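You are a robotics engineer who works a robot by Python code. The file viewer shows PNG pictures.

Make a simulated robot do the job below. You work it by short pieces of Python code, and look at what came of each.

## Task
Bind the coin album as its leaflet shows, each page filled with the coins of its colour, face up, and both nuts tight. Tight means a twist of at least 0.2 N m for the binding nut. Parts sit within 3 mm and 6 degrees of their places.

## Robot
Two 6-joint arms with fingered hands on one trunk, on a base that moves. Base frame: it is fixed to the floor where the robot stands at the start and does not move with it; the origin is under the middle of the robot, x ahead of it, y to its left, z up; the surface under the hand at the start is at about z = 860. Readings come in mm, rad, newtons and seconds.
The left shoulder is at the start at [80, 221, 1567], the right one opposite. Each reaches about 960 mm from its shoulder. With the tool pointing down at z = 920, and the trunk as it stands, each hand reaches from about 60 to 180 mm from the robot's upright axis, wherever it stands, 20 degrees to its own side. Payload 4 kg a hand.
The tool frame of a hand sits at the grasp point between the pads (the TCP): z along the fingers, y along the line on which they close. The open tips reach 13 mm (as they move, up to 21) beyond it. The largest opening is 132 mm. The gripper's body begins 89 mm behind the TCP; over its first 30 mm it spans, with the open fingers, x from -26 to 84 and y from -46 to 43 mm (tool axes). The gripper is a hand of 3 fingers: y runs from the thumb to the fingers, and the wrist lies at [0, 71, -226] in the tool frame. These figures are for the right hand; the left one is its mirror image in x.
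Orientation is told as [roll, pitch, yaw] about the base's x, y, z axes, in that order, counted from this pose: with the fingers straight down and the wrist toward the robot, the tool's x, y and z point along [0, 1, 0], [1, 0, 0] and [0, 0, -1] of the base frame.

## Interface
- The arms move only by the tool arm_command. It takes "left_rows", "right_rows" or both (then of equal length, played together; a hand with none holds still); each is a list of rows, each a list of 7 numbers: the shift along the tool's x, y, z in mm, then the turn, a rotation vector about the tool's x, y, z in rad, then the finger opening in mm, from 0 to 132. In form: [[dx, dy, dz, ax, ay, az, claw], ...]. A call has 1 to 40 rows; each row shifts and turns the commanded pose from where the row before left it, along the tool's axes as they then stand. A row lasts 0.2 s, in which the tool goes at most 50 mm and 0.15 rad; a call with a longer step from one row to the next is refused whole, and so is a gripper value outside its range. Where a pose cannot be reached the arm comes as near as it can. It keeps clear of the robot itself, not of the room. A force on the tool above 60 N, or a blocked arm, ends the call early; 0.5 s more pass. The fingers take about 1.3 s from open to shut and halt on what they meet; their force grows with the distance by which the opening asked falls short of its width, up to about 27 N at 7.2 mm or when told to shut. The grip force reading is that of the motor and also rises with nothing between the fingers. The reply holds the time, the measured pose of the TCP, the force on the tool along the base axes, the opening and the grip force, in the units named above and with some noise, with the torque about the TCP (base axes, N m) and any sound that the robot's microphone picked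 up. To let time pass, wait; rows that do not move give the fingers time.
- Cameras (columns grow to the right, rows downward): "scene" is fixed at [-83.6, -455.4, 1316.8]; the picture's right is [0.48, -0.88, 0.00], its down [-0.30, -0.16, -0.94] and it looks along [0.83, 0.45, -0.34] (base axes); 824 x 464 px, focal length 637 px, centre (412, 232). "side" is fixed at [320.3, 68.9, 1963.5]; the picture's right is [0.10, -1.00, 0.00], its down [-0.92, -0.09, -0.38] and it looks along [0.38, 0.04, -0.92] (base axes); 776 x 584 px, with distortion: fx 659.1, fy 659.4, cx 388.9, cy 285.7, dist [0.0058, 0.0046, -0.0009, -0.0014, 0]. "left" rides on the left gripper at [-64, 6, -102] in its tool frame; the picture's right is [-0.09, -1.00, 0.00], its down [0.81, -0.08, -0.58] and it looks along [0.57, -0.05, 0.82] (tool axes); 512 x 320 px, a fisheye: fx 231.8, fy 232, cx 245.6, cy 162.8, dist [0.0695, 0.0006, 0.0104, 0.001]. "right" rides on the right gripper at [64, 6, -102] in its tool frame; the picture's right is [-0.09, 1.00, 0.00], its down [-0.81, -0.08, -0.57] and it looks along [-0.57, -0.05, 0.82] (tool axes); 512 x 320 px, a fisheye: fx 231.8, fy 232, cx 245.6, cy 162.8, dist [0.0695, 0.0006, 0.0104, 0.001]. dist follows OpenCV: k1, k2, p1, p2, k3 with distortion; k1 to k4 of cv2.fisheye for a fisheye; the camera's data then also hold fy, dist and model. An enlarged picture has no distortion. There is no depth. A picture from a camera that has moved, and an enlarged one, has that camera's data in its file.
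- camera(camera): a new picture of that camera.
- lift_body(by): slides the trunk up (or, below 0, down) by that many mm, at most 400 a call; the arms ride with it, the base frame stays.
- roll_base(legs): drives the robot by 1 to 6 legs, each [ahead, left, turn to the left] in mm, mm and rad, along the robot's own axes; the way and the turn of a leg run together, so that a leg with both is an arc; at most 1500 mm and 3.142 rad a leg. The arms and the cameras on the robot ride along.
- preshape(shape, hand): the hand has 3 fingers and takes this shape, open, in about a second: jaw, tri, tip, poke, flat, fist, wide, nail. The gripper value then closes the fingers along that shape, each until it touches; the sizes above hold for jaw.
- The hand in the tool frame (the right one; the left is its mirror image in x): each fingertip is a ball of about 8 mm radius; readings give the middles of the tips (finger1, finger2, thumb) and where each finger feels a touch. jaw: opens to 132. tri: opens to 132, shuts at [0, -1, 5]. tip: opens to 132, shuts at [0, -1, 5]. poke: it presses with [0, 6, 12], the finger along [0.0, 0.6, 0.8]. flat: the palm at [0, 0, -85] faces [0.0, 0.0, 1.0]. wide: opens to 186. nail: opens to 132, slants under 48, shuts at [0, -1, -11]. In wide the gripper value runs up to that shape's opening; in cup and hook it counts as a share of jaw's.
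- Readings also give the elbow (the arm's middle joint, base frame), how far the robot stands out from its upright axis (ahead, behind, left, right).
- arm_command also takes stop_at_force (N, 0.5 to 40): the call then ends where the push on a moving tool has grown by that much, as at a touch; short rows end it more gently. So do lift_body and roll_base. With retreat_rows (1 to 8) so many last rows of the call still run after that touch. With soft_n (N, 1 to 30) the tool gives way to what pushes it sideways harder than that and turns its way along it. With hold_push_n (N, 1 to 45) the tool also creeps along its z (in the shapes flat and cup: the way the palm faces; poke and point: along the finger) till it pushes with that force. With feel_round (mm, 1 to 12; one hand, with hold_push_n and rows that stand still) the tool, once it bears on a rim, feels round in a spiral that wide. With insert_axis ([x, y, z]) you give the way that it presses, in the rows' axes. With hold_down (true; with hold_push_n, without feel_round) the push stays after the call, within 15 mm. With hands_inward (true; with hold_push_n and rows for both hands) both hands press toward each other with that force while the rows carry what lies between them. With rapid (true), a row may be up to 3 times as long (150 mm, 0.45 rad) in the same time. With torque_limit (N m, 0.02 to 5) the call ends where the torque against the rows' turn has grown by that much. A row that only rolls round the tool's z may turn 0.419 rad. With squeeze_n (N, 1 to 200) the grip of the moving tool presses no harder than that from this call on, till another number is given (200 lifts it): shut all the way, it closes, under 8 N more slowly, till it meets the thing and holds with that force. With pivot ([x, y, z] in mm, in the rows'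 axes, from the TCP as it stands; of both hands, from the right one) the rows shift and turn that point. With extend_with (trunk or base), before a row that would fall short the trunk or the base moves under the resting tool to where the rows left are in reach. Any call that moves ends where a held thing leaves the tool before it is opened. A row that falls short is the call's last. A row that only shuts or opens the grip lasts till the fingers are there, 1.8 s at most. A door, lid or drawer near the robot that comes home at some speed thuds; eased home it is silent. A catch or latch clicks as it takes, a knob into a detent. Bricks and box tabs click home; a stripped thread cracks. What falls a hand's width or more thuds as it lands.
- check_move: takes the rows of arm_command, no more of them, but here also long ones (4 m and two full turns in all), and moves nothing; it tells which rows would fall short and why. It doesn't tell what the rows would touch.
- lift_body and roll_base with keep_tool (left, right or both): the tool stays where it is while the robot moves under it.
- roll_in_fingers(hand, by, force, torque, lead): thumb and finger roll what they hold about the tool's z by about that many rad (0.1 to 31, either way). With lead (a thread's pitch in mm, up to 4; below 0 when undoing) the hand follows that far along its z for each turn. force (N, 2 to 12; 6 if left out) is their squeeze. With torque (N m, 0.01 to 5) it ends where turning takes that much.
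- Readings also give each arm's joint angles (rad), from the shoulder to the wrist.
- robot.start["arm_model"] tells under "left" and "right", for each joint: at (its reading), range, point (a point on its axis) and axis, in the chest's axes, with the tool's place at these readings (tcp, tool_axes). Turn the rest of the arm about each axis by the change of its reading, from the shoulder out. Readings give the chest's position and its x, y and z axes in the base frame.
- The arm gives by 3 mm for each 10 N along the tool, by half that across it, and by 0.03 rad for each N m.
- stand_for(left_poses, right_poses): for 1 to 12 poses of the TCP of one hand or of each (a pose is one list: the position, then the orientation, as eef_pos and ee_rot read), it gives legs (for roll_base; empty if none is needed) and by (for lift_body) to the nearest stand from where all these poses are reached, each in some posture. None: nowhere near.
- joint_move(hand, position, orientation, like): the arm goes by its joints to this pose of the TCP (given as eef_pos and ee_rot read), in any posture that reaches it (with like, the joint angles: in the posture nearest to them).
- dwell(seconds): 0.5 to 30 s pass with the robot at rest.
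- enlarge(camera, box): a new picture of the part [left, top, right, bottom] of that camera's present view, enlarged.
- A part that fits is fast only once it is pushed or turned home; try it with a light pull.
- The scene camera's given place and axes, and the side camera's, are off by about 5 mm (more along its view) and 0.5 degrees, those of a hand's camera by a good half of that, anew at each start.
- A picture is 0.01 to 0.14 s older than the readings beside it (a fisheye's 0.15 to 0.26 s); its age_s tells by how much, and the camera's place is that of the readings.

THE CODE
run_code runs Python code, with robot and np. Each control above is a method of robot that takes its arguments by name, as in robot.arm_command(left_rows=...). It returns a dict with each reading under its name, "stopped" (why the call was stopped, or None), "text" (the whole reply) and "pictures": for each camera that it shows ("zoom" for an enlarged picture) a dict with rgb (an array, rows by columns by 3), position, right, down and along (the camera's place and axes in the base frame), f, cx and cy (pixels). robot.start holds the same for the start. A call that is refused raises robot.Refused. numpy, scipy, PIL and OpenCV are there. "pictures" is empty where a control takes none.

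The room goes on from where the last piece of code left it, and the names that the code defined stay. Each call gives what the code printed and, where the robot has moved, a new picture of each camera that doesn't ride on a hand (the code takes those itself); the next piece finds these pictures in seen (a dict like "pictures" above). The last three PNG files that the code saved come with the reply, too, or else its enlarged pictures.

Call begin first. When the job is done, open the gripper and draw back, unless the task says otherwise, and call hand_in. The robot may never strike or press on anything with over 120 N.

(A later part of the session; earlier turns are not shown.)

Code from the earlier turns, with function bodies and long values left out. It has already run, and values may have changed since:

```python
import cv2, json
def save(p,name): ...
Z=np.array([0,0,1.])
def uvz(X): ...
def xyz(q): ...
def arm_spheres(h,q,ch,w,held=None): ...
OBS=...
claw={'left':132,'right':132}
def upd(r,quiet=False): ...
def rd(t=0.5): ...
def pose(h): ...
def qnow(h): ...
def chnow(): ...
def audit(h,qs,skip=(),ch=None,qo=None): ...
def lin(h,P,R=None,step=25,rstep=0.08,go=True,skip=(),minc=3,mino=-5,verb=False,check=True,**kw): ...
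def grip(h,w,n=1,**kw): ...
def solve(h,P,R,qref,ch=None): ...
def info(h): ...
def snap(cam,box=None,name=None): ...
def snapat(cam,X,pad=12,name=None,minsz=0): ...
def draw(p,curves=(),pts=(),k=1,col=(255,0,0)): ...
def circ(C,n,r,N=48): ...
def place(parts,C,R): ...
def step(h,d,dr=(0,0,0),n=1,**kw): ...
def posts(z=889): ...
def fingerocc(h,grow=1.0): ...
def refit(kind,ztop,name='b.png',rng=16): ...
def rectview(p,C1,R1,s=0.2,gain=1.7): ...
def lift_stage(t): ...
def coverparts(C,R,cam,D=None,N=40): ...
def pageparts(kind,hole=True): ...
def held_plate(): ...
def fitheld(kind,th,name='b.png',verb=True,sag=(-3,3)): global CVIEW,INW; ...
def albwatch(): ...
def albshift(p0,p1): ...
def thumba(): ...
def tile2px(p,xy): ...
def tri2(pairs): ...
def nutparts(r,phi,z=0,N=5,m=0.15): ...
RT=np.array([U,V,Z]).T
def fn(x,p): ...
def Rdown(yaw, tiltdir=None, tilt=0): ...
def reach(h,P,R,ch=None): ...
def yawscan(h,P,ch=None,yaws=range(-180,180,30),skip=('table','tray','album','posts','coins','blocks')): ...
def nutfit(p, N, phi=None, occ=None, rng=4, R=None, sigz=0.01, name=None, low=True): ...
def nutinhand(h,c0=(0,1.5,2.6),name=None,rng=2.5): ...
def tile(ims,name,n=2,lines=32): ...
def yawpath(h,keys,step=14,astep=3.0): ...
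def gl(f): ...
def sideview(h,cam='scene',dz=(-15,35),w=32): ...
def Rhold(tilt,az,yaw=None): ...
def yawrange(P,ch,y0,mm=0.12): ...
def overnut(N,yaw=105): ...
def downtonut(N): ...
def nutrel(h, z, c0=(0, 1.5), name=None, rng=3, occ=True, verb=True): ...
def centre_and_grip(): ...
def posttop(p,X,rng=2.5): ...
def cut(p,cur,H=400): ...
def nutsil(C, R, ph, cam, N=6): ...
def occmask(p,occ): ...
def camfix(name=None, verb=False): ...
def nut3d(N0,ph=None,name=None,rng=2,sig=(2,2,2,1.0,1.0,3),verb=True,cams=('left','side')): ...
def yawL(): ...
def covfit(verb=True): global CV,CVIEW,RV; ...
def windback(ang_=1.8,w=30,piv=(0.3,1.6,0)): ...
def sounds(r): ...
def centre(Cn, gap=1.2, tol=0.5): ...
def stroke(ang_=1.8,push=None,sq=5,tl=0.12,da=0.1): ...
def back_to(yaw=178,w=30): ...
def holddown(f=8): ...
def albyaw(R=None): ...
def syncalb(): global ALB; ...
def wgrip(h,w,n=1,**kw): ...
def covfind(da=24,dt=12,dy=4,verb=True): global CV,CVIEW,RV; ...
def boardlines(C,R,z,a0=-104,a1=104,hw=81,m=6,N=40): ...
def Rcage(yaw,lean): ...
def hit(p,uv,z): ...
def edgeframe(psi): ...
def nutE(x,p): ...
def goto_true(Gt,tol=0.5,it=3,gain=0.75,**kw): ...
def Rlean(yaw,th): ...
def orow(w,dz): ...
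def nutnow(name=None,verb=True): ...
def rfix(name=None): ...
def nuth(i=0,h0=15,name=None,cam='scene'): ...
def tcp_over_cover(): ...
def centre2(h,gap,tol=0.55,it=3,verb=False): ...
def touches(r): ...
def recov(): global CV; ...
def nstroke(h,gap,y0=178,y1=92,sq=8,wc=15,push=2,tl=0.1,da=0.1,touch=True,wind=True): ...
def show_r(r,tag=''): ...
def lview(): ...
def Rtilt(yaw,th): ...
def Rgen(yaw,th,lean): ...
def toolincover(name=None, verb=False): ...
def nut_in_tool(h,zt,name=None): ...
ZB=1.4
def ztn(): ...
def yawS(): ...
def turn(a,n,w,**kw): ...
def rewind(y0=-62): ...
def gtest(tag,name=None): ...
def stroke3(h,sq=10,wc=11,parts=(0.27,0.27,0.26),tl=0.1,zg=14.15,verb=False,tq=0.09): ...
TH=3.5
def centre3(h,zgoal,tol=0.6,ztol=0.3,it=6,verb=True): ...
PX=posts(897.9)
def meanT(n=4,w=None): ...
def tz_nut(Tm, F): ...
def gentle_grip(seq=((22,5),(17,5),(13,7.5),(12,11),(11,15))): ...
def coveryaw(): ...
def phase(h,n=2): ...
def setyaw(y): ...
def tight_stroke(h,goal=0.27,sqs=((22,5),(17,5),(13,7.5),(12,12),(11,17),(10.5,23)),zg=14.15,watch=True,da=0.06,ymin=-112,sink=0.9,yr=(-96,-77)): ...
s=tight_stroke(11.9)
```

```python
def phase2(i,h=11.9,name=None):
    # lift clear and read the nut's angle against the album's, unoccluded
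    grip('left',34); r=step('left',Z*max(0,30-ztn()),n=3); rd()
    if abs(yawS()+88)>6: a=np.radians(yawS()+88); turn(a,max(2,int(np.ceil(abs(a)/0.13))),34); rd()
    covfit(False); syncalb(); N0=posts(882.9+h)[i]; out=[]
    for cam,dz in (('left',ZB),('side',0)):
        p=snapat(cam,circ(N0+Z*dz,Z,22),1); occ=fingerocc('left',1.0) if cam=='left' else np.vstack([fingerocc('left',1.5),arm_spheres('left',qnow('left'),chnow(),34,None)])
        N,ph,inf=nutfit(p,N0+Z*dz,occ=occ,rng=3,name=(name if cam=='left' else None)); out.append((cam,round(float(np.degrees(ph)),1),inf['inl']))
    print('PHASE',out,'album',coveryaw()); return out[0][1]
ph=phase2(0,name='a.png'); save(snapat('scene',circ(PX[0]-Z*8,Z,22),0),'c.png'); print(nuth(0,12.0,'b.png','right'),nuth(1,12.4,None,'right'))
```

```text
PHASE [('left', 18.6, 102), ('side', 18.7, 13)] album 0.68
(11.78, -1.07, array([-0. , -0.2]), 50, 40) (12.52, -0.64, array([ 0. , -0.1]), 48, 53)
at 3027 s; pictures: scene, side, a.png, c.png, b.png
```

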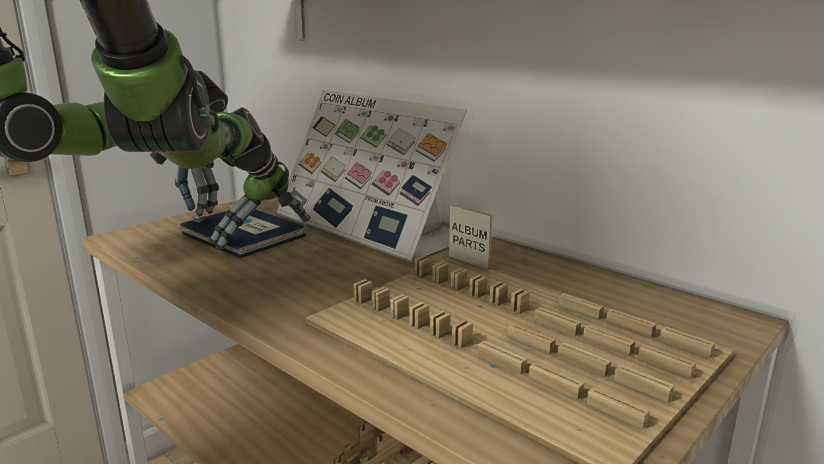

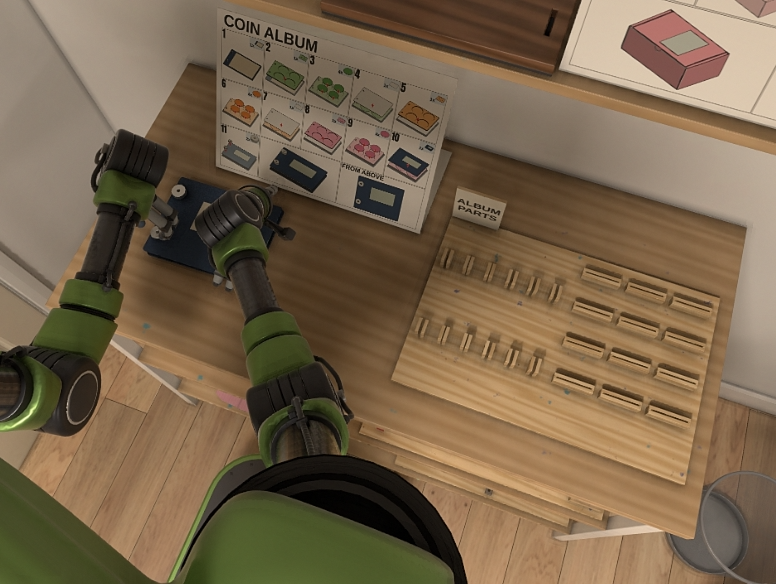

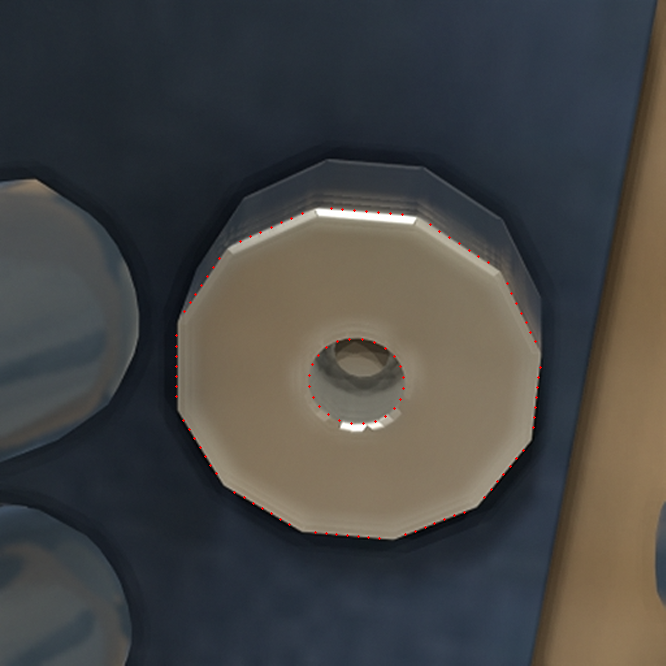

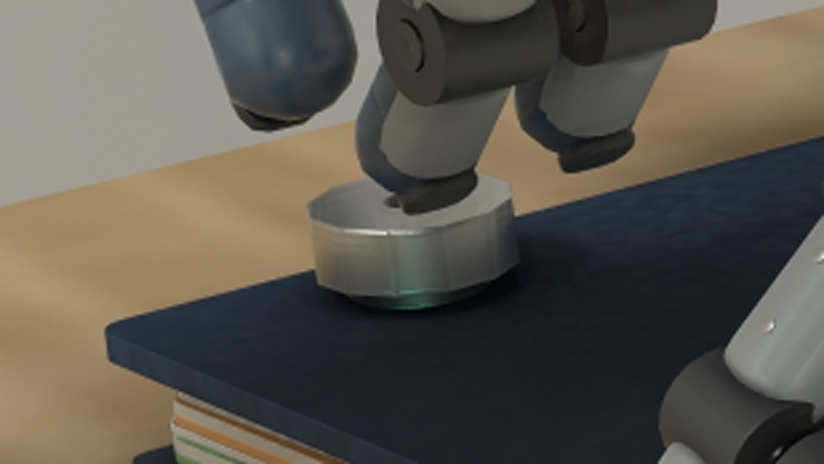

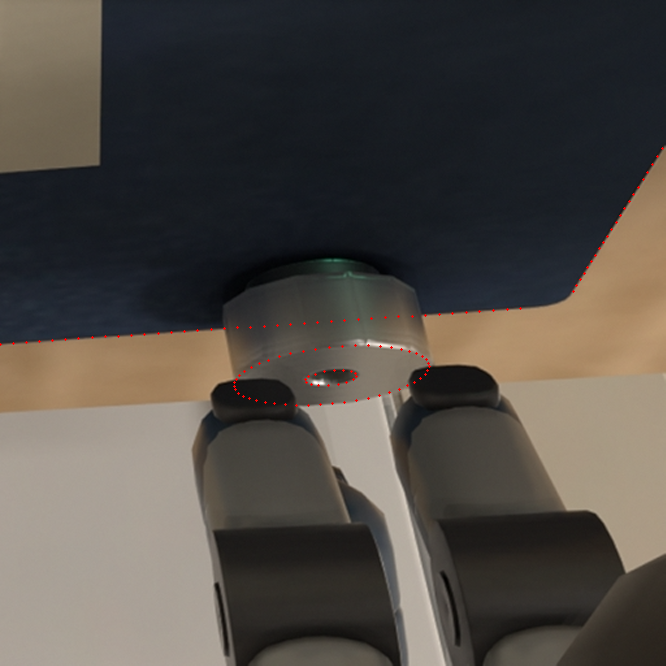

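```python
def tight2(i,h=11.9,y0=-76,goal=0.27,sqs=((22,5),(17,5),(13,7.5),(12,12),(11,17),(10.5,23)),zg=14.2,da=0.07,ymin=-122,sink=0.0):
    a=np.radians(yawS()-y0); turn(a,max(2,int(np.ceil(abs(a)/0.13))),30); rd()
    centre3(h,19,tol=1.0,ztol=2,verb=False); zt,e,ph2=centre3(h,zg,tol=0.6,ztol=0.33,it=12,verb=False)
    print('START yaw',round(yawS(),1),'zt',round(zt,2),'err',uvz(e).round(1),'album',coveryaw())
    T0=meanT(4)[0]; print('   T0',T0)
    for wc,sq in sqs:
        r=upd(robot.arm_command(left_rows=[[0,0,0,0,0,0,wc]]*2,squeeze_n=sq)); claw['left']=wc
        if wc<20 and r['left_width']<15: show_r(r,'soft'); return 'soft',0
        if sq==12 and sink: r=step('left',-Z*sink,n=1); show_r(r,'sink')
    show_r(r,'grip'); best=0; ims=[]
    while yawS()-np.degrees(da)>ymin:
        r=turn(da,2,claw['left'],torque_limit=0.3); Tm,r2=meanT(2); tz=(2*Tm[2]+r['left_wrist_torque'][2])/3-T0[2]; best=max(best,tz)
        print('   ',round(yawS()),'Tz',round(tz,3),'Txy',Tm[:2],'w',r2['left_width'],'gf',r2['left_gripper_force'],'F',r2['left_contact_force'],'z',r2['left_eef_pos'][2],[x and x[2] for x in (r2.get('left_touch') or [])],'album',coveryaw(),(r['stopped'] or '')[:100],sounds(r)[:-1])
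        ims.append(cv2.resize(snap('left',[200,115,290,205])['rgb'],(360,360)))
        s=None
        if r['stopped']: s='stopped'
        elif r2['left_width']<14: s='soft'
        elif r2['left_contact_force'][2]>8: s='riding'
        elif tz>goal: s='tight'
        elif tz<best-0.08: s='slip'
        if s: break
    tile(ims,'a.png',n=5,lines=0); return s or 'ok',best
s=tight2(0); print(s)
if s[0] not in('tight','stopped'): phase2(0)
```

```text
START yaw -76.0 zt 14.5 err [-0.3 -0.3 -0.3] album 0.68
   T0 [-0.   -0.   -0.01]
grip t 3039.3 w 18.4 gf 22.5 F [0.5, -0.4, 0.1] T [-0.02, 0.01, 0.13] z 898.5 [4.1, 5.2, 3.2] RF [-0.1, 0.2, -0.3]  []
    -80 Tz 0.207 Txy [-0.03 -0.04] w 18.5 gf 23.3 F [1.3, 1.3, -1.1] z 898.4 [4.8, 5.2, 2.7] album 0.54  []
    -84 Tz 0.19 Txy [-0.01  0.01] w 18.5 gf 22.9 F [1.2, -1.1, -0.5] z 897.4 [4.3, 5.9, 2.6] album 0.52  []
    -88 Tz 0.217 Txy [-0.03 -0.01] w 18.5 gf 23.1 F [0.1, -0.2, -0.4] z 897.4 [3.9, 5.0, 3.1] album 0.55  []
    -92 Tz 0.23 Txy [-0.06  0.  ] w 18.5 gf 23.1 F [1.4, 0.2, -0.5] z 897.4 [4.1, 4.8, 2.0] album 0.43  []
    -96 Tz 0.217 Txy [-0.07 -0.01] w 18.5 gf 22.7 F [-0.2, -1.1, 0.5] z 897.4 [3.4, 5.0, 2.5] album 0.49  []
    -100 Tz 0.223 Txy [ 0.   -0.03] w 18.6 gf 23.1 F [2.4, 0.5, 0.4] z 897.3 [4.5, 4.8, 3.6] album 0.53  []
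    -104 Tz 0.227 Txy [-0.03  0.02] w 18.5 gf 23.6 F [1.1, 0.2, 0.3] z 897.3 [4.6, 4.9, 3.1] album 0.49  []
    -108 Tz 0.213 Txy [ 0.04 -0.02] w 18.5 gf 23.3 F [1.9, -1.3, -0.7] z 897.8 [3.7, 5.6, 3.3] album 0.35  []
    -111 Tz 0.227 Txy [0.01 0.  ] w 18.5 gf 23.1 F [0.9, 0.8, -0.1] z 898.9 [4.3, 4.9, 3.2] album 0.39  []
    -116 Tz 0.253 Txy [ 0.   -0.02] w 18.5 gf 22.9 F [0.6, 0.1, -0.6] z 899.0 [4.0, 5.6, 3.1] album 0.32  []
    -120 Tz 0.12 Txy [-0.03  0.02] w 18.2 gf 22.8 F [-0.5, 1.8, 0.7] z 899.3 [5.5, 5.8, 2.4] album -0.17  []
('slip', np.float64(0.2533333333333333))
PHASE [('left', 12.5, 95), ('side', 10.6, 6)] album -0.14
at 3060 s; pictures: scene, side, a.png
```

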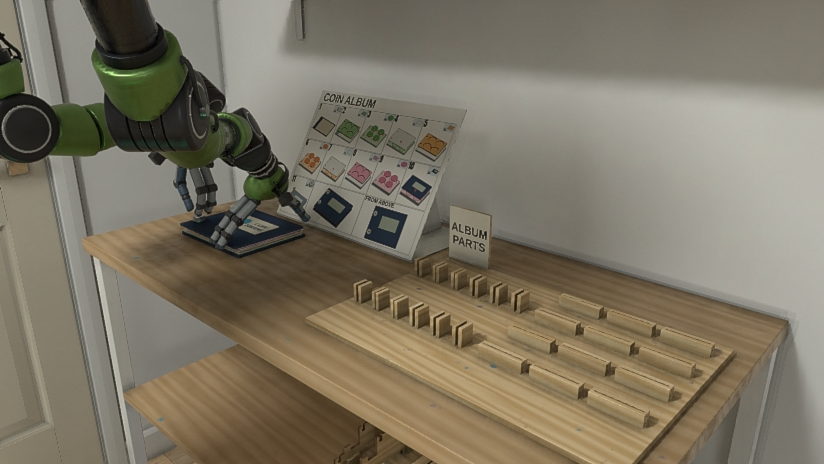

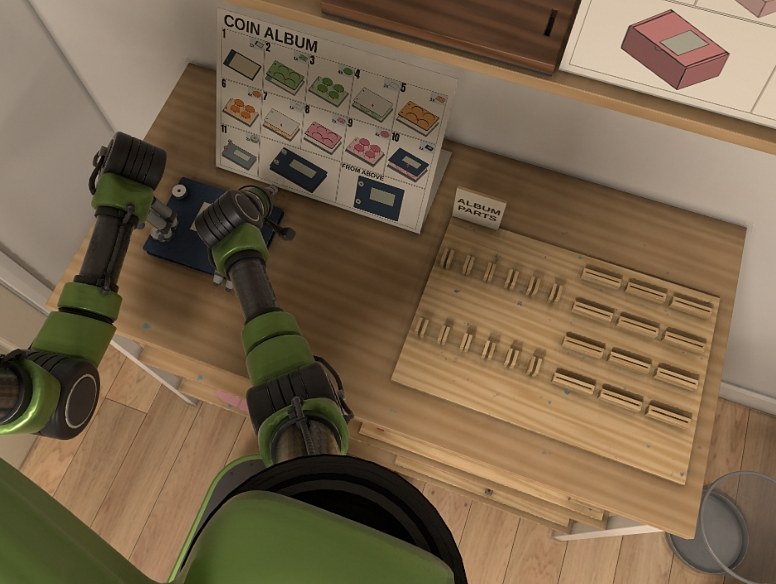

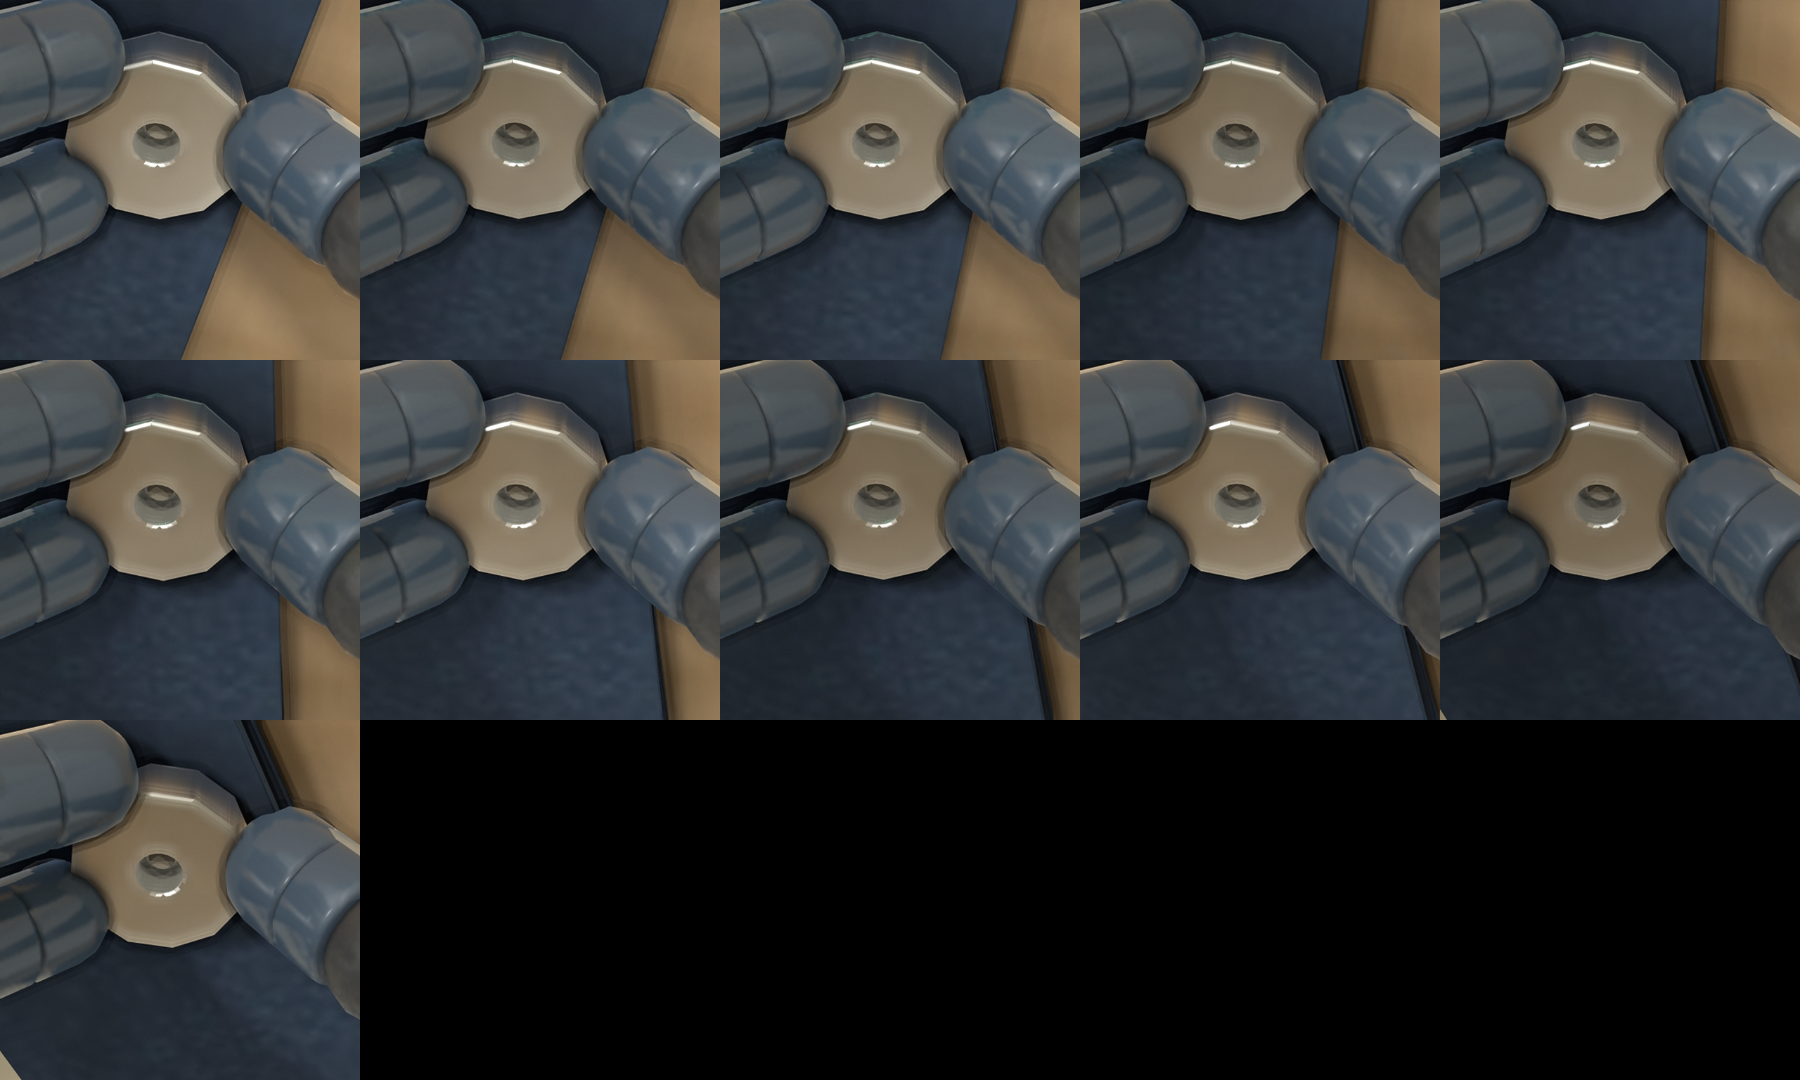

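```python
def ystart(ph,off=25.5,lo=-98):
    return lo+((ph+off-lo)%30)
y0=ystart(12.5); print(y0)
SQ27=((22,5),(17,5),(13,7.5),(12,12),(11,18),(10,27))
s=tight2(0,y0=y0,goal=0.295,sqs=SQ27,ymin=-118); print(s)
ph=phase2(0)
```

```text
-82.0
START yaw -81.9 zt 14.4 err [-0.5  0.1 -0.2] album -0.13
   T0 [ 0.   -0.01  0.01]
grip t 3072.8 w 19.4 gf 26.4 F [0.3, 1.3, 0.7] T [-0.07, -0.02, -0.1] z 898.2 [4.3, 5.2, 2.6] RF [0.9, 0.6, -0.4]  []
    -86 Tz -0.065 Txy [ 0.06 -0.01] w 18.6 gf 27.3 F [-1.0, 0.6, 7.4] z 903.3 [11.6, 10.6, 9.5] album -0.1  []
    -90 Tz 0.132 Txy [ 0.02 -0.01] w 18.6 gf 26.7 F [-0.6, 1.2, 9.1] z 902.9 [10.3, 10.8, 9.5] album -0.13  []
('riding', np.float64(0.1316666666666667))
PHASE [('left', 12.1, 91), ('side', 13.4, 7)] album -0.11
at 3079 s; pictures: scene, side, a.png
```

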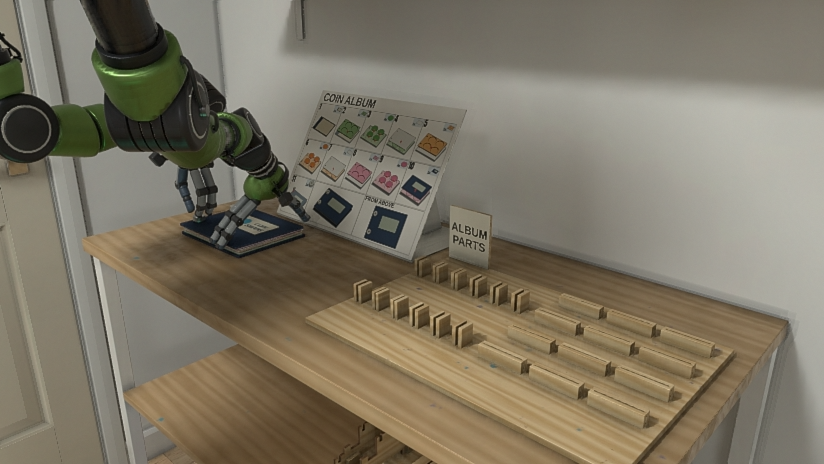

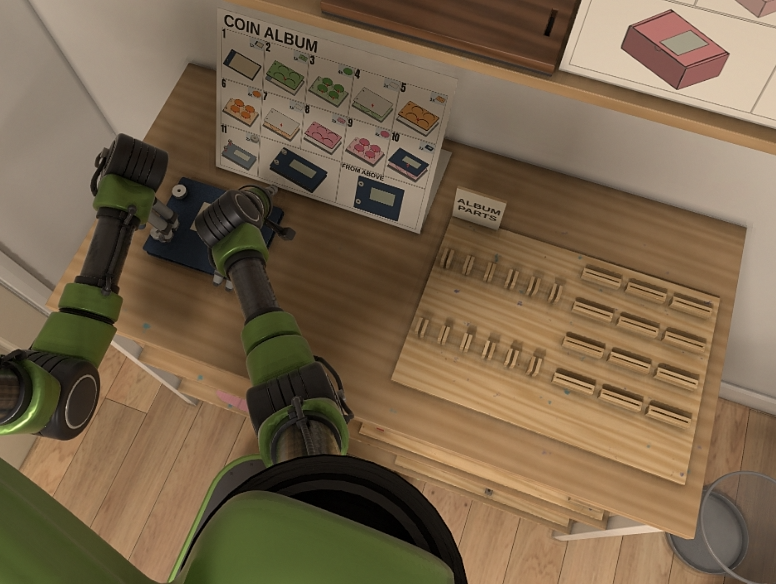

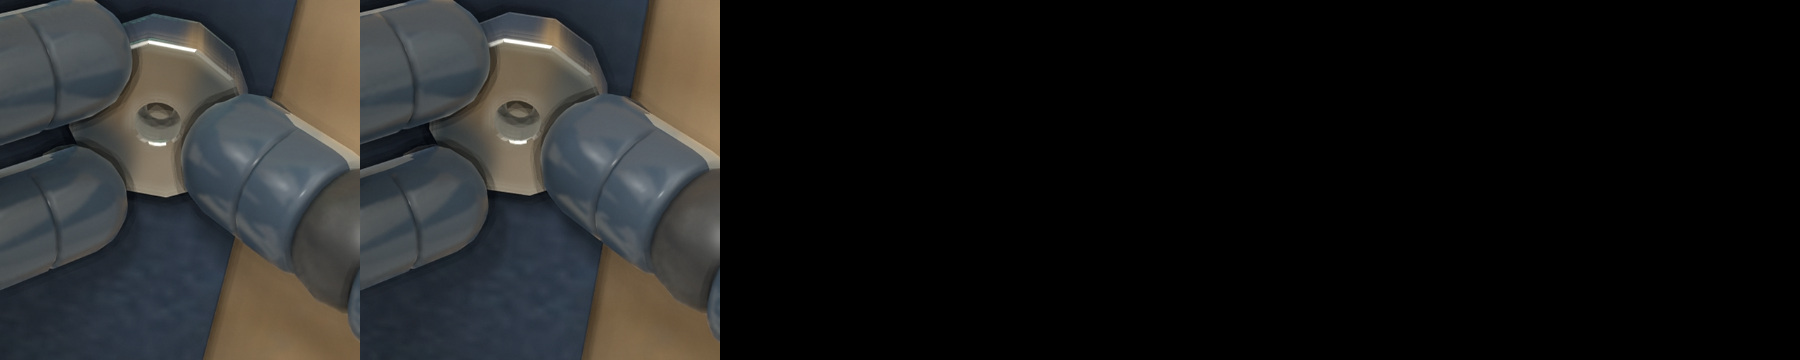

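```python
s=tight2(0,y0=-67,goal=0.30,ymin=-110,zg=14.1); print(s)
ph=phase2(0)
```

```text
START yaw -67.6 zt 13.8 err [-0.2  0.1  0.3] album -0.11
   T0 [ 0.01 -0.    0.  ]
grip t 3097.0 w 18.5 gf 22.9 F [-1.0, -1.3, -0.6] T [-0.03, 0.0, 0.07] z 897.6 [5.0, 4.8, 3.2] RF [0.2, -0.3, -0.2]  []
    -71 Tz 0.174 Txy [-0.04 -0.01] w 18.5 gf 22.8 F [-1.2, -0.4, -1.1] z 897.5 [4.1, 4.1, 3.5] album -0.17  []
    -75 Tz 0.088 Txy [ 0.01 -0.01] w 18.0 gf 23.1 F [-0.2, -0.3, 0.2] z 897.7 [4.3, 5.1, 2.5] album -0.7  []
('slip', np.float64(0.17416666666666666))
PHASE [('left', 13.2, 107), ('side', 12.2, 8)] album -0.65
at 3105 s; pictures: scene, side, a.png
```

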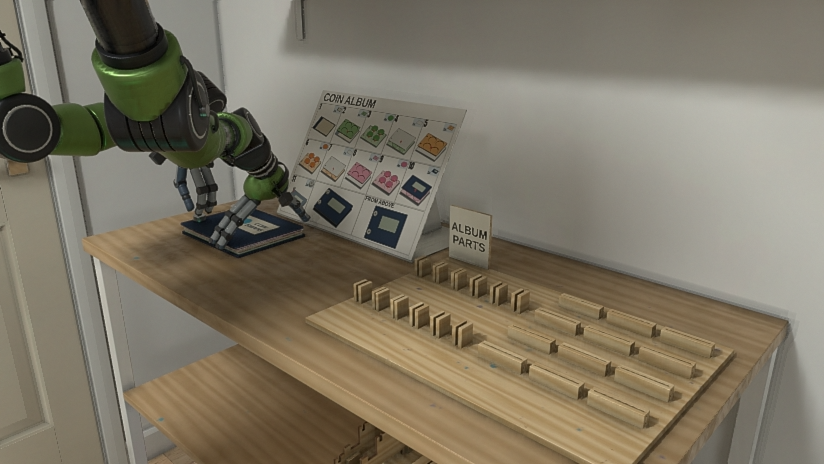

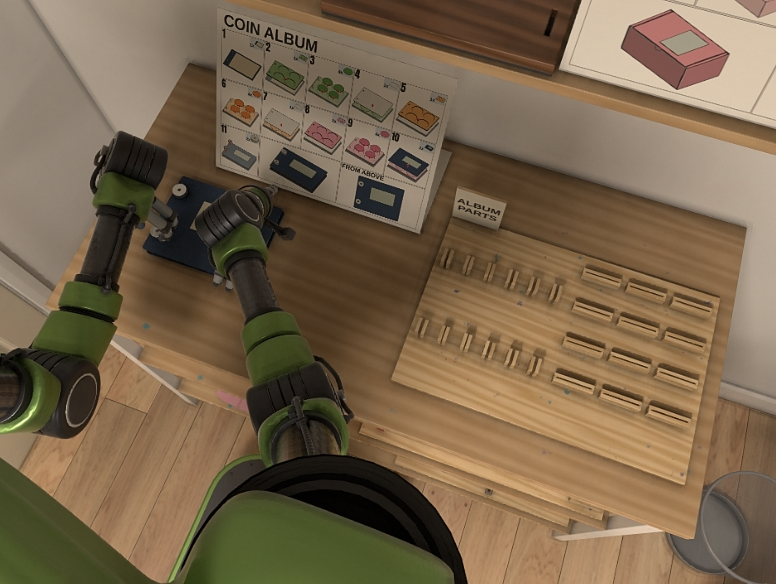

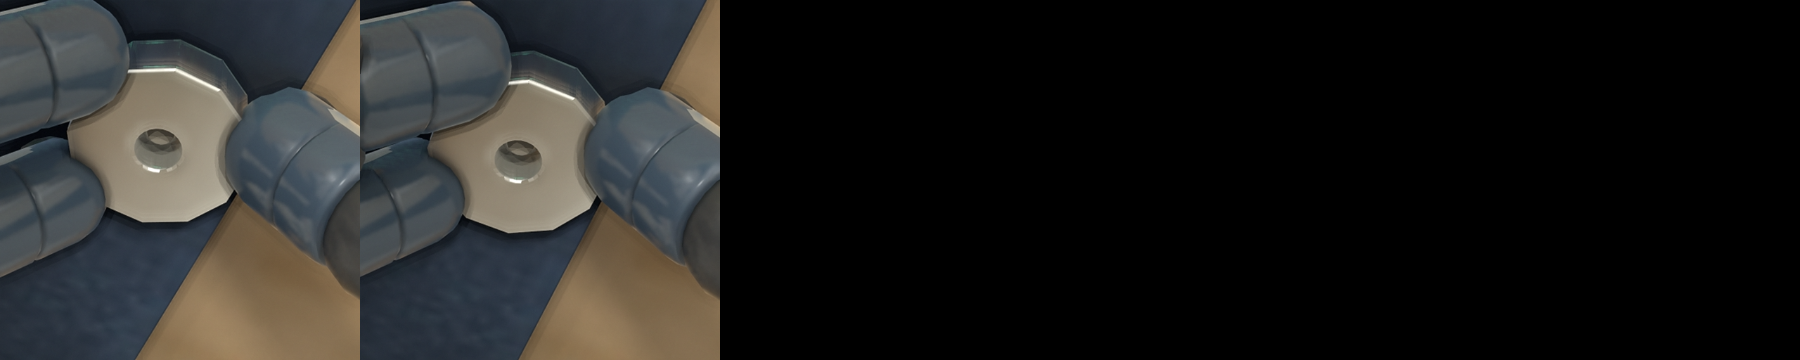

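```python
PHN=(13.2,-0.65)
syncalb(); OBS['posts']=(OBS['posts'][0],OBS['posts'][1][:2]+[897]); PX=posts(897.9)
lin('left',PX[1]+xyz([0,2,18]),Rtilt(-88,TH),minc=3,mino=10,verb=True); rd(); info('left')
for y in (-70,-90,-115): print(y,audit('left',[solve('left',PX[1],Rtilt(y,TH),qnow('left'))],skip=('album','posts')))
dl=camfix(verb=True); ph=phase2(1,12.45,'a.png')
centre3(12.45,17,tol=0.7,ztol=0.8); dl=camfix(verb=True); save(snapat('right',circ(PX[1]-Z*5,Z,35),0),'b.png')
```

```text
lin left 5 {'room': (13.1, 'posts', 6), 'other': (30.9, (23, 3)), 'body': 111.7, 'margin': 0.41, 'minJ6': 1.55} [ 0.13  0.34  1.27 -0.64 -1.55 -1.67]
left uvz [758.83 732.32 914.7 ] z [-0.   -0.07 -1.  ] y [ 0.04 -1.    0.06] q [ 0.13  0.33  1.29 -0.63 -1.56 -1.67] w 34.5 gf 0.1 F [-0.2, -0.18, 0.48] []
-70 {'room': (19.3, 'table', 14), 'other': (25.1, (23, 3)), 'body': 143.1, 'margin': 0.34, 'minJ6': 1.67}
-90 {'room': (19.3, 'table', 14), 'other': (26.1, (23, 3)), 'body': 134.6, 'margin': 0.52, 'minJ6': 1.49}
-115 {'room': (19.3, 'table', 14), 'other': (28.9, (24, 3)), 'body': 128.2, 'margin': 0.75, 'minJ6': 1.26}
  camfix [-0.47 -0.22  0.53 -0.    0.    0.14] 100 256 0.18
PHASE [('left', 24.9, 59), ('side', 27.8, 15)] album -0.64
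   zt 30.5 err [  0.5   3.2 -13.5] phi 4 58
   zt 20.1 err [ 0.7  0.9 -3.1] phi 26 75
   zt 18.4 err [ 0.4  0.3 -1.4] phi 29 106
   zt 16.3 err [-0.5  0.   0.7] phi 0 67
  camfix [-0.44 -0.54  1.22  0.    0.   -0.5 ] 50 256 0.36
at 3112 s; pictures: scene, side, a.png, b.png
```

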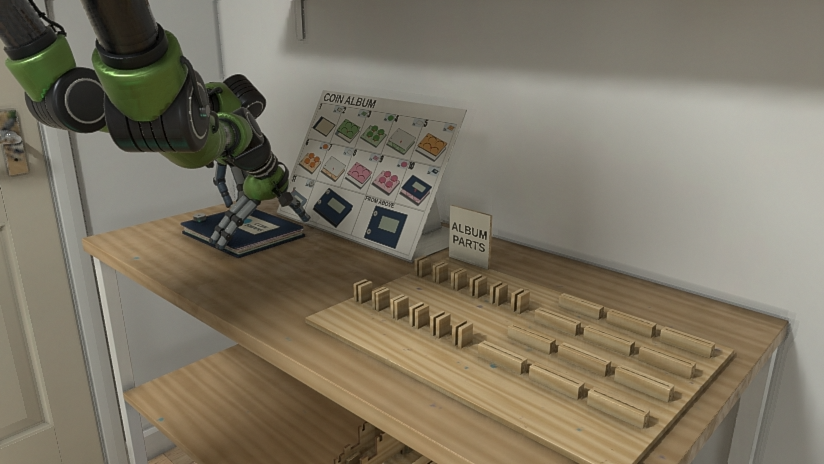

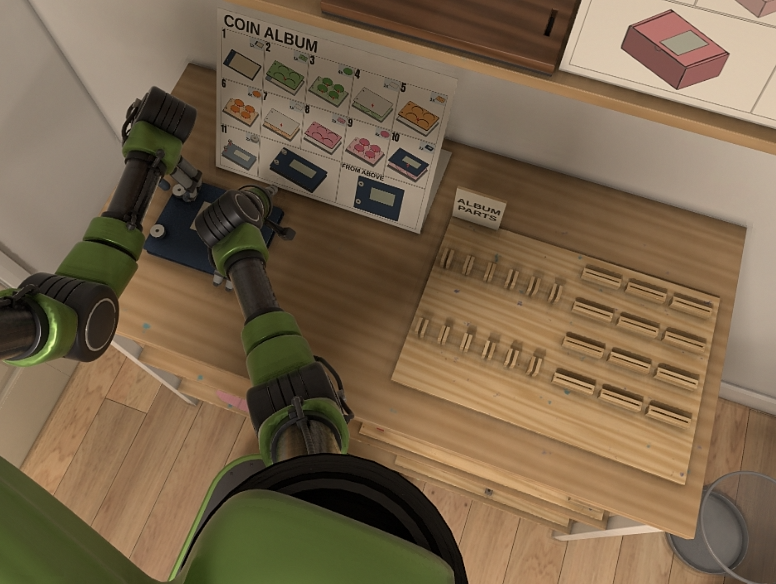

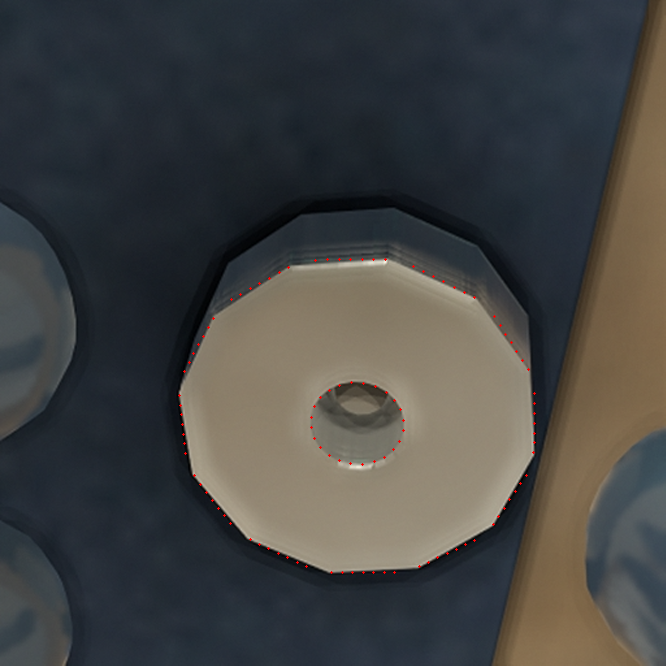

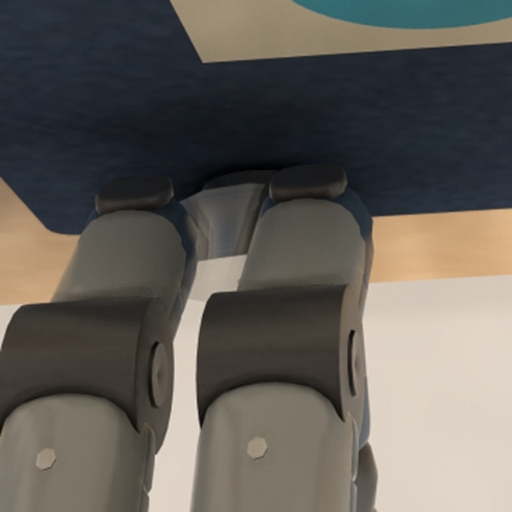

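```python
def nutfit2(p,N0,occ,name=None,rng=3):
    N,ph,inf=nutfit(p,N0,occ=occ,rng=rng); best=(inf['inl'],N,ph)
    if inf['inl']<95:
        for f in np.radians(np.arange(0,30,5)):
            N2,ph2,inf2=nutfit(p,N,phi=f,occ=occ,rng=1)
            if inf2['inl']>best[0]: best=(inf2['inl'],N2,ph2)
    if name: save(draw(p,[place(nutparts(13.0,best[2],z=-0.3),best[1],RT)[0]],k=1.3),name)
    return best[1],best[2],{'inl':best[0]}
def nut_in_tool(h,zt,name=None):
    P,R=pose('left'); N0=P-Z*(zt-h)+R@np.array([0.3,2.2,0])*np.array([1,1,0])
    p=snapat('left',circ(N0,Z,24),1); P,R=p['P'],p['R']; N0=P-Z*(zt-h)+R@np.array([0.3,2.2,0])*np.array([1,1,0])
    N,ph,inf=nutfit2(p,N0,fingerocc('left',0.3),name,rng=3.5)
    return N-P,np.degrees(ph),inf['inl']
for i in range(3): print(nut_in_tool(12.45,ztn()))
```

```text
(array([-0.77, -2.74, -3.85]), np.float64(27.99155684060956), 93)
(array([-0.77, -2.74, -3.85]), np.float64(28.06939158666118), 93)
(array([-0.77, -2.74, -3.85]), np.float64(28.028240675440387), 93)
at 3112 s; pictures: 4090_zoom.png, 4091_zoom.png, 4092_zoom.png
```

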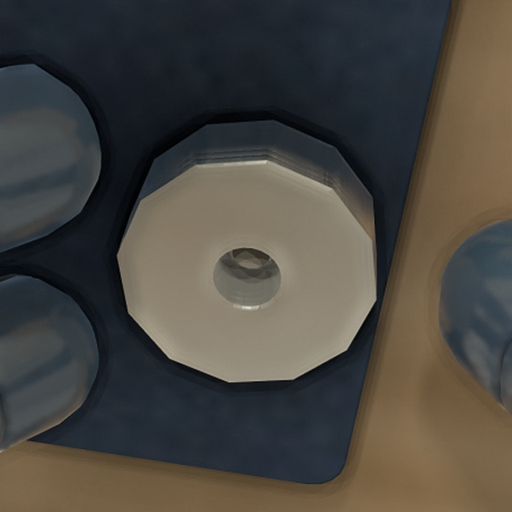

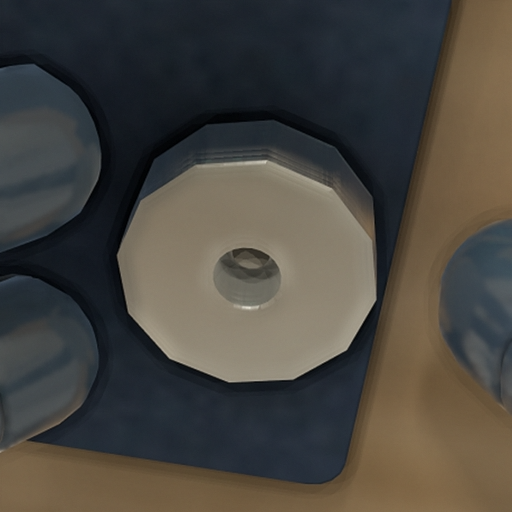

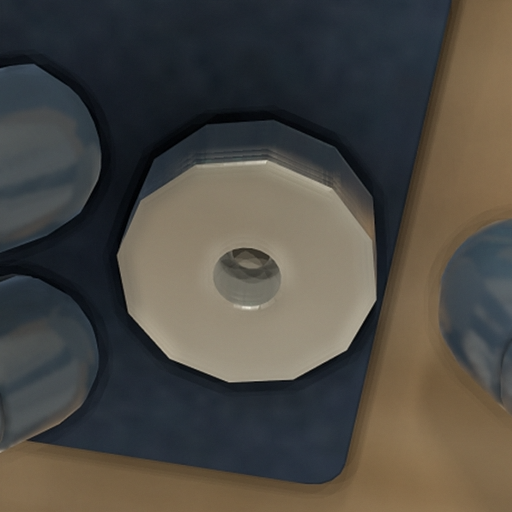

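```python
LOG=[]
def stroke4(h,y0=-73,ymin=-110,sqs=((22,5),(17,5),(13,7.5),(12,12)),zg=14.2,da=0.16,goal=0.27,sink=0,nT=2,drop=0.08,verb=True):
    grip('left',30); step('left',Z*max(0,16.0-ztn()),n=1); 
    a=np.radians(yawS()-y0); turn(a,max(2,int(np.ceil(abs(a)/0.13))),30); rd()
    _,ph,inl=nut_in_tool(h,ztn()); zt,e,ph2=centre3(h,zg,tol=0.6,ztol=0.33,it=12,verb=False)
    print('START phi',round(ph,1),inl,round(ph2,1),'yaw',round(yawS(),1),'zt',round(zt,2),'err',uvz(e).round(1),'album',coveryaw()); ys=yawS()
    for wc,sq in sqs:
        r=upd(robot.arm_command(left_rows=[[0,0,0,0,0,0,wc]]*2,squeeze_n=sq)); claw['left']=wc
        if wc<20 and r['left_width']<15: show_r(r,'soft'); return 'soft',0
        if sq==12 and sink: r=step('left',-Z*sink,n=1)
    Tm,r=meanT(3); print('    grip Tz',Tm[2].round(3),'w',r['left_width'],'gf',r['left_gripper_force'],'F',r['left_contact_force'],r.get('left_touch')); best=0; s=None; rec=[]
    while yawS()-np.degrees(da)>ymin-1.5:
        r=turn(da,max(2,int(round(da/0.045))),claw['left'],torque_limit=0.3); Tm,r2=meanT(nT); tz=(nT*Tm[2]+r['left_wrist_torque'][2])/(nT+1); best=max(best,tz); rec.append((yawS(),tz))
        if verb: print('   ',round(yawS()),'Tz',round(tz,3),'w',r2['left_width'],'gf',r2['left_gripper_force'],'F',r2['left_contact_force'],'z',r2['left_eef_pos'][2],[x and (x[0],x[2]) for x in (r2.get('left_touch') or [])],(r['stopped'] or '')[:100],sounds(r)[:-1])
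        if r['stopped']: s='stopped'
        elif r2['left_width']<14.5: s='soft'
        elif r2['left_contact_force'][2]>6.5: s='riding'
        elif tz>goal: s='tight'
        elif tz<best-drop: s='slip'
        if s: break
    LOG.append((ph,ys,rec)); return s or 'ok',round(best,3)
for k in range(4):
    s=stroke4(12.4-0.1*k); print(s)
    if s[0] not in('ok',) or s[1]>0.11: break
grip('left',30)
```

```text
START phi 28.5 107 28.8 yaw -73.4 zt 14.2 err [ 0.6 -0.2 -0. ] album -0.64
    grip Tz 0.017 w 20.2 gf 8.4 F [-0.4, -1.1, 1.2] [[-8.9, 10.9, 4.5], [9.9, 12.3, 5.0], [0.9, -10.6, 4.2]]
    -82 Tz 0.037 w 19.9 gf 8.0 F [-0.7, -1.3, 0.1] z 898.7 [(-8.0, 4.2), (10.4, 4.7), (1.8, 3.9)]  []
    -92 Tz 0.02 w 19.9 gf 7.5 F [-0.6, -0.5, 0.5] z 899.0 [(-7.9, 3.5), (9.3, 4.5), (2.0, 3.8)]  []
    -101 Tz 0.023 w 19.9 gf 8.2 F [-1.0, -1.1, 0.4] z 899.0 [(-7.7, 4.1), (9.7, 5.1), (2.2, 3.8)]  []
    -110 Tz 0.023 w 20.4 gf 8.5 F [-1.0, -0.8, -0.7] z 898.4 [(-8.3, 3.9), (9.7, 4.6), (1.8, 4.2)]  []
('ok', np.float64(0.037))
START phi 23.2 107 28.1 yaw -72.9 zt 13.9 err [-0.3  0.4  0.3] album -0.72
    grip Tz -0.03 w 18.0 gf 11.7 F [0.2, 0.8, 0.2] [[-7.4, 11.9, 5.2], [8.3, 11.1, 4.5], [0.4, -10.4, 4.7]]
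    -82 Tz 0.027 w 18.1 gf 11.8 F [0.7, 0.9, -0.4] z 898.5 [(-7.2, 5.3), (8.8, 5.3), (-1.1, 4.1)]  []
    -91 Tz 0.02 w 18.9 gf 12.2 F [-0.9, -1.1, -0.2] z 898.7 [(-6.5, 5.1), (7.6, 3.8), (-1.2, 3.7)]  []
    -101 Tz 0.023 w 19.0 gf 11.9 F [0.2, 0.0, -0.9] z 899.2 [(-7.2, 4.6), (7.9, 4.5), (-1.0, 3.9)]  []
    -110 Tz 0.017 w 19.0 gf 11.7 F [-0.2, -0.6, -0.8] z 898.7 [(-7.1, 5.0), (8.7, 4.0), (-0.8, 4.2)]  []
('ok', np.float64(0.027))
START phi 26.5 95 22.7 yaw -73.2 zt 13.7 err [-0.7 -0.5  0.5] album -0.72
    grip Tz 0.007 w 17.8 gf 12.1 F [-0.6, -0.6, 0.7] [[-7.2, 12.2, 4.2], [7.2, 12.7, 5.3], [-0.2, -9.1, 3.5]]
    -82 Tz 0.027 w 17.6 gf 12.3 F [-0.1, 0.3, -0.8] z 898.4 [(-8.4, 5.0), (7.4, 4.4), (-0.4, 4.5)]  []
    -92 Tz 0.023 w 17.4 gf 11.4 F [0.9, -0.1, -0.2] z 898.4 [(-7.3, 5.0), (7.4, 4.8), (-0.2, 3.6)]  []
    -101 Tz 0.05 w 17.3 gf 12.3 F [1.2, 0.3, 0.0] z 898.2 [(-8.2, 5.2), (6.6, 5.0), (-0.2, 4.8)]  []
    -110 Tz 0.033 w 16.7 gf 12.9 F [0.8, -0.2, 0.0] z 898.4 [(-8.3, 3.9), (7.1, 5.4), (-0.6, 4.2)]  []
('ok', np.float64(0.05))
START phi 18.3 91 20.9 yaw -73.2 zt 12.9 err [-0.5 -0.6  1.3] album -0.72
    grip Tz 0.027 w 17.9 gf 11.8 F [0.7, -1.8, 0.0] [[-8.4, 11.7, 4.9], [7.0, 13.4, 4.4], [1.3, -10.3, 4.0]]
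    -82 Tz 0.053 w 17.6 gf 12.1 F [1.4, 0.4, 0.1] z 897.1 [(-8.1, 4.0), (6.7, 4.5), (1.3, 4.1)]  []
    -91 Tz 0.027 w 17.6 gf 11.6 F [0.8, -0.2, -0.2] z 896.7 [(-8.5, 4.1), (6.3, 5.2), (1.6, 4.0)]  []
    -101 Tz 0.057 w 17.6 gf 11.8 F [2.0, 1.2, -0.3] z 896.7 [(-8.4, 4.3), (7.4, 5.1), (1.8, 4.3)]  []
    -110 Tz 0.067 w 17.8 gf 12.1 F [-0.5, 0.0, 0.6] z 896.6 [(-8.4, 4.5), (7.1, 5.4), (1.1, 3.8)]  []
('ok', np.float64(0.067))
at 3210 s; pictures: scene, side, 4260_zoom.png, 4263_zoom.png, 4264_zoom.png
```

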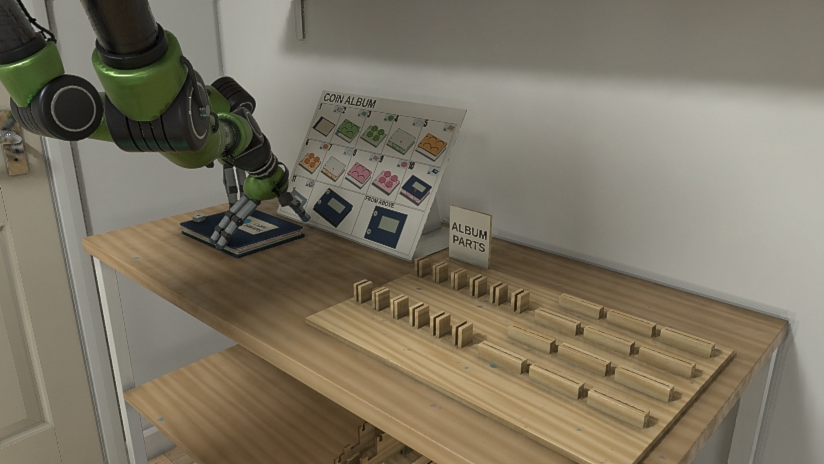

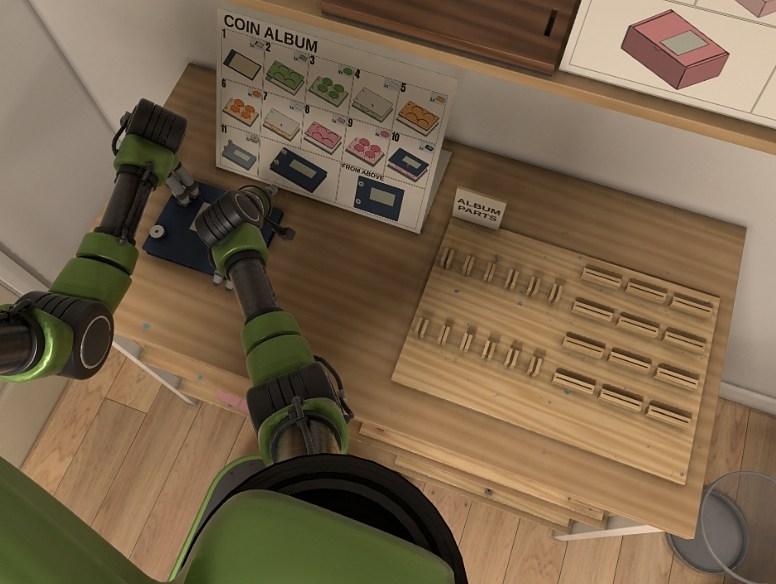

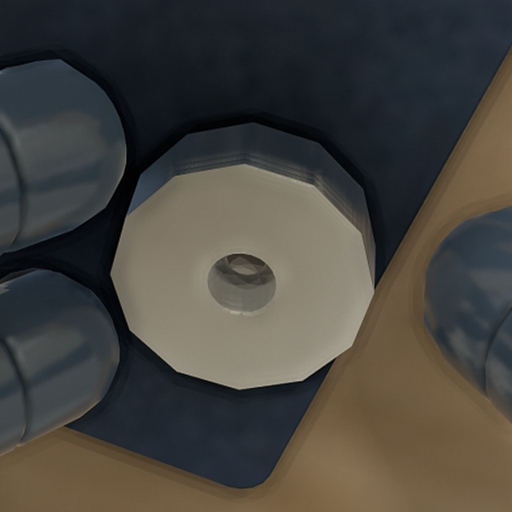

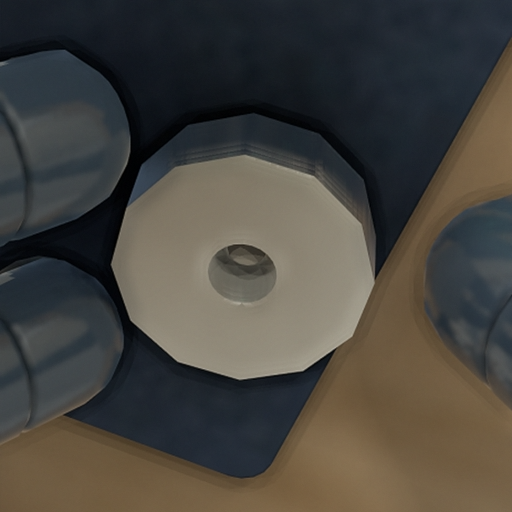

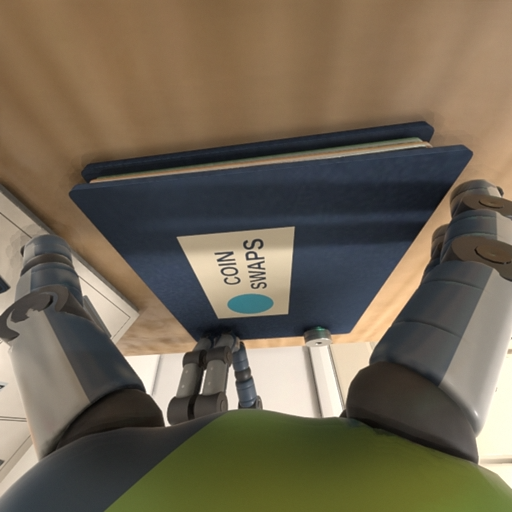

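```python
SQ17=((22,5),(17,5),(13,7.5),(12,12),(11,17))
for k in range(3):
    s=stroke4(12.0,sqs=SQ17,zg=13.4,da=0.13); print(s)
    if s[0] not in('ok',) or s[1]>0.16: break
grip('left',30)
```

```text
START phi 14.1 105 13.0 yaw -73.2 zt 13.4 err [-0.2  0.5 -0. ] album -0.69
    grip Tz 0.04 w 17.6 gf 11.6 F [-0.3, -1.1, -0.3] [[-9.4, 10.8, 5.3], [9.5, 12.7, 4.5], [0.7, -11.5, 4.7]]
    -81 Tz 0.073 w 17.8 gf 16.8 F [0.1, -0.8, -1.3] z 898.6 [(-8.2, 4.7), (9.0, 5.5), (-0.9, 4.1)]  []
    -88 Tz 0.09 w 18.0 gf 16.7 F [1.6, 1.4, 0.2] z 896.6 [(-7.0, 5.2), (9.4, 4.4), (-0.7, 3.6)]  []
    -95 Tz 0.06 w 18.2 gf 17.0 F [0.2, 0.2, 0.1] z 896.7 [(-7.0, 5.5), (8.7, 4.2), (0.5, 3.4)]  []
    -103 Tz 0.08 w 18.3 gf 17.1 F [1.6, 0.2, 0.2] z 897.2 [(-7.7, 4.6), (7.6, 3.6), (-0.7, 4.5)]  []
    -110 Tz 0.0 w 15.5 gf 16.9 F [-0.4, -0.3, -0.2] z 897.5 [(-10.2, 4.2), (9.3, 7.8), (-0.4, 2.1)]  []
('slip', np.float64(0.09))
at 3237 s; pictures: scene, side, 4309_zoom.png, 4312_zoom.png, 4313_zoom.png
```

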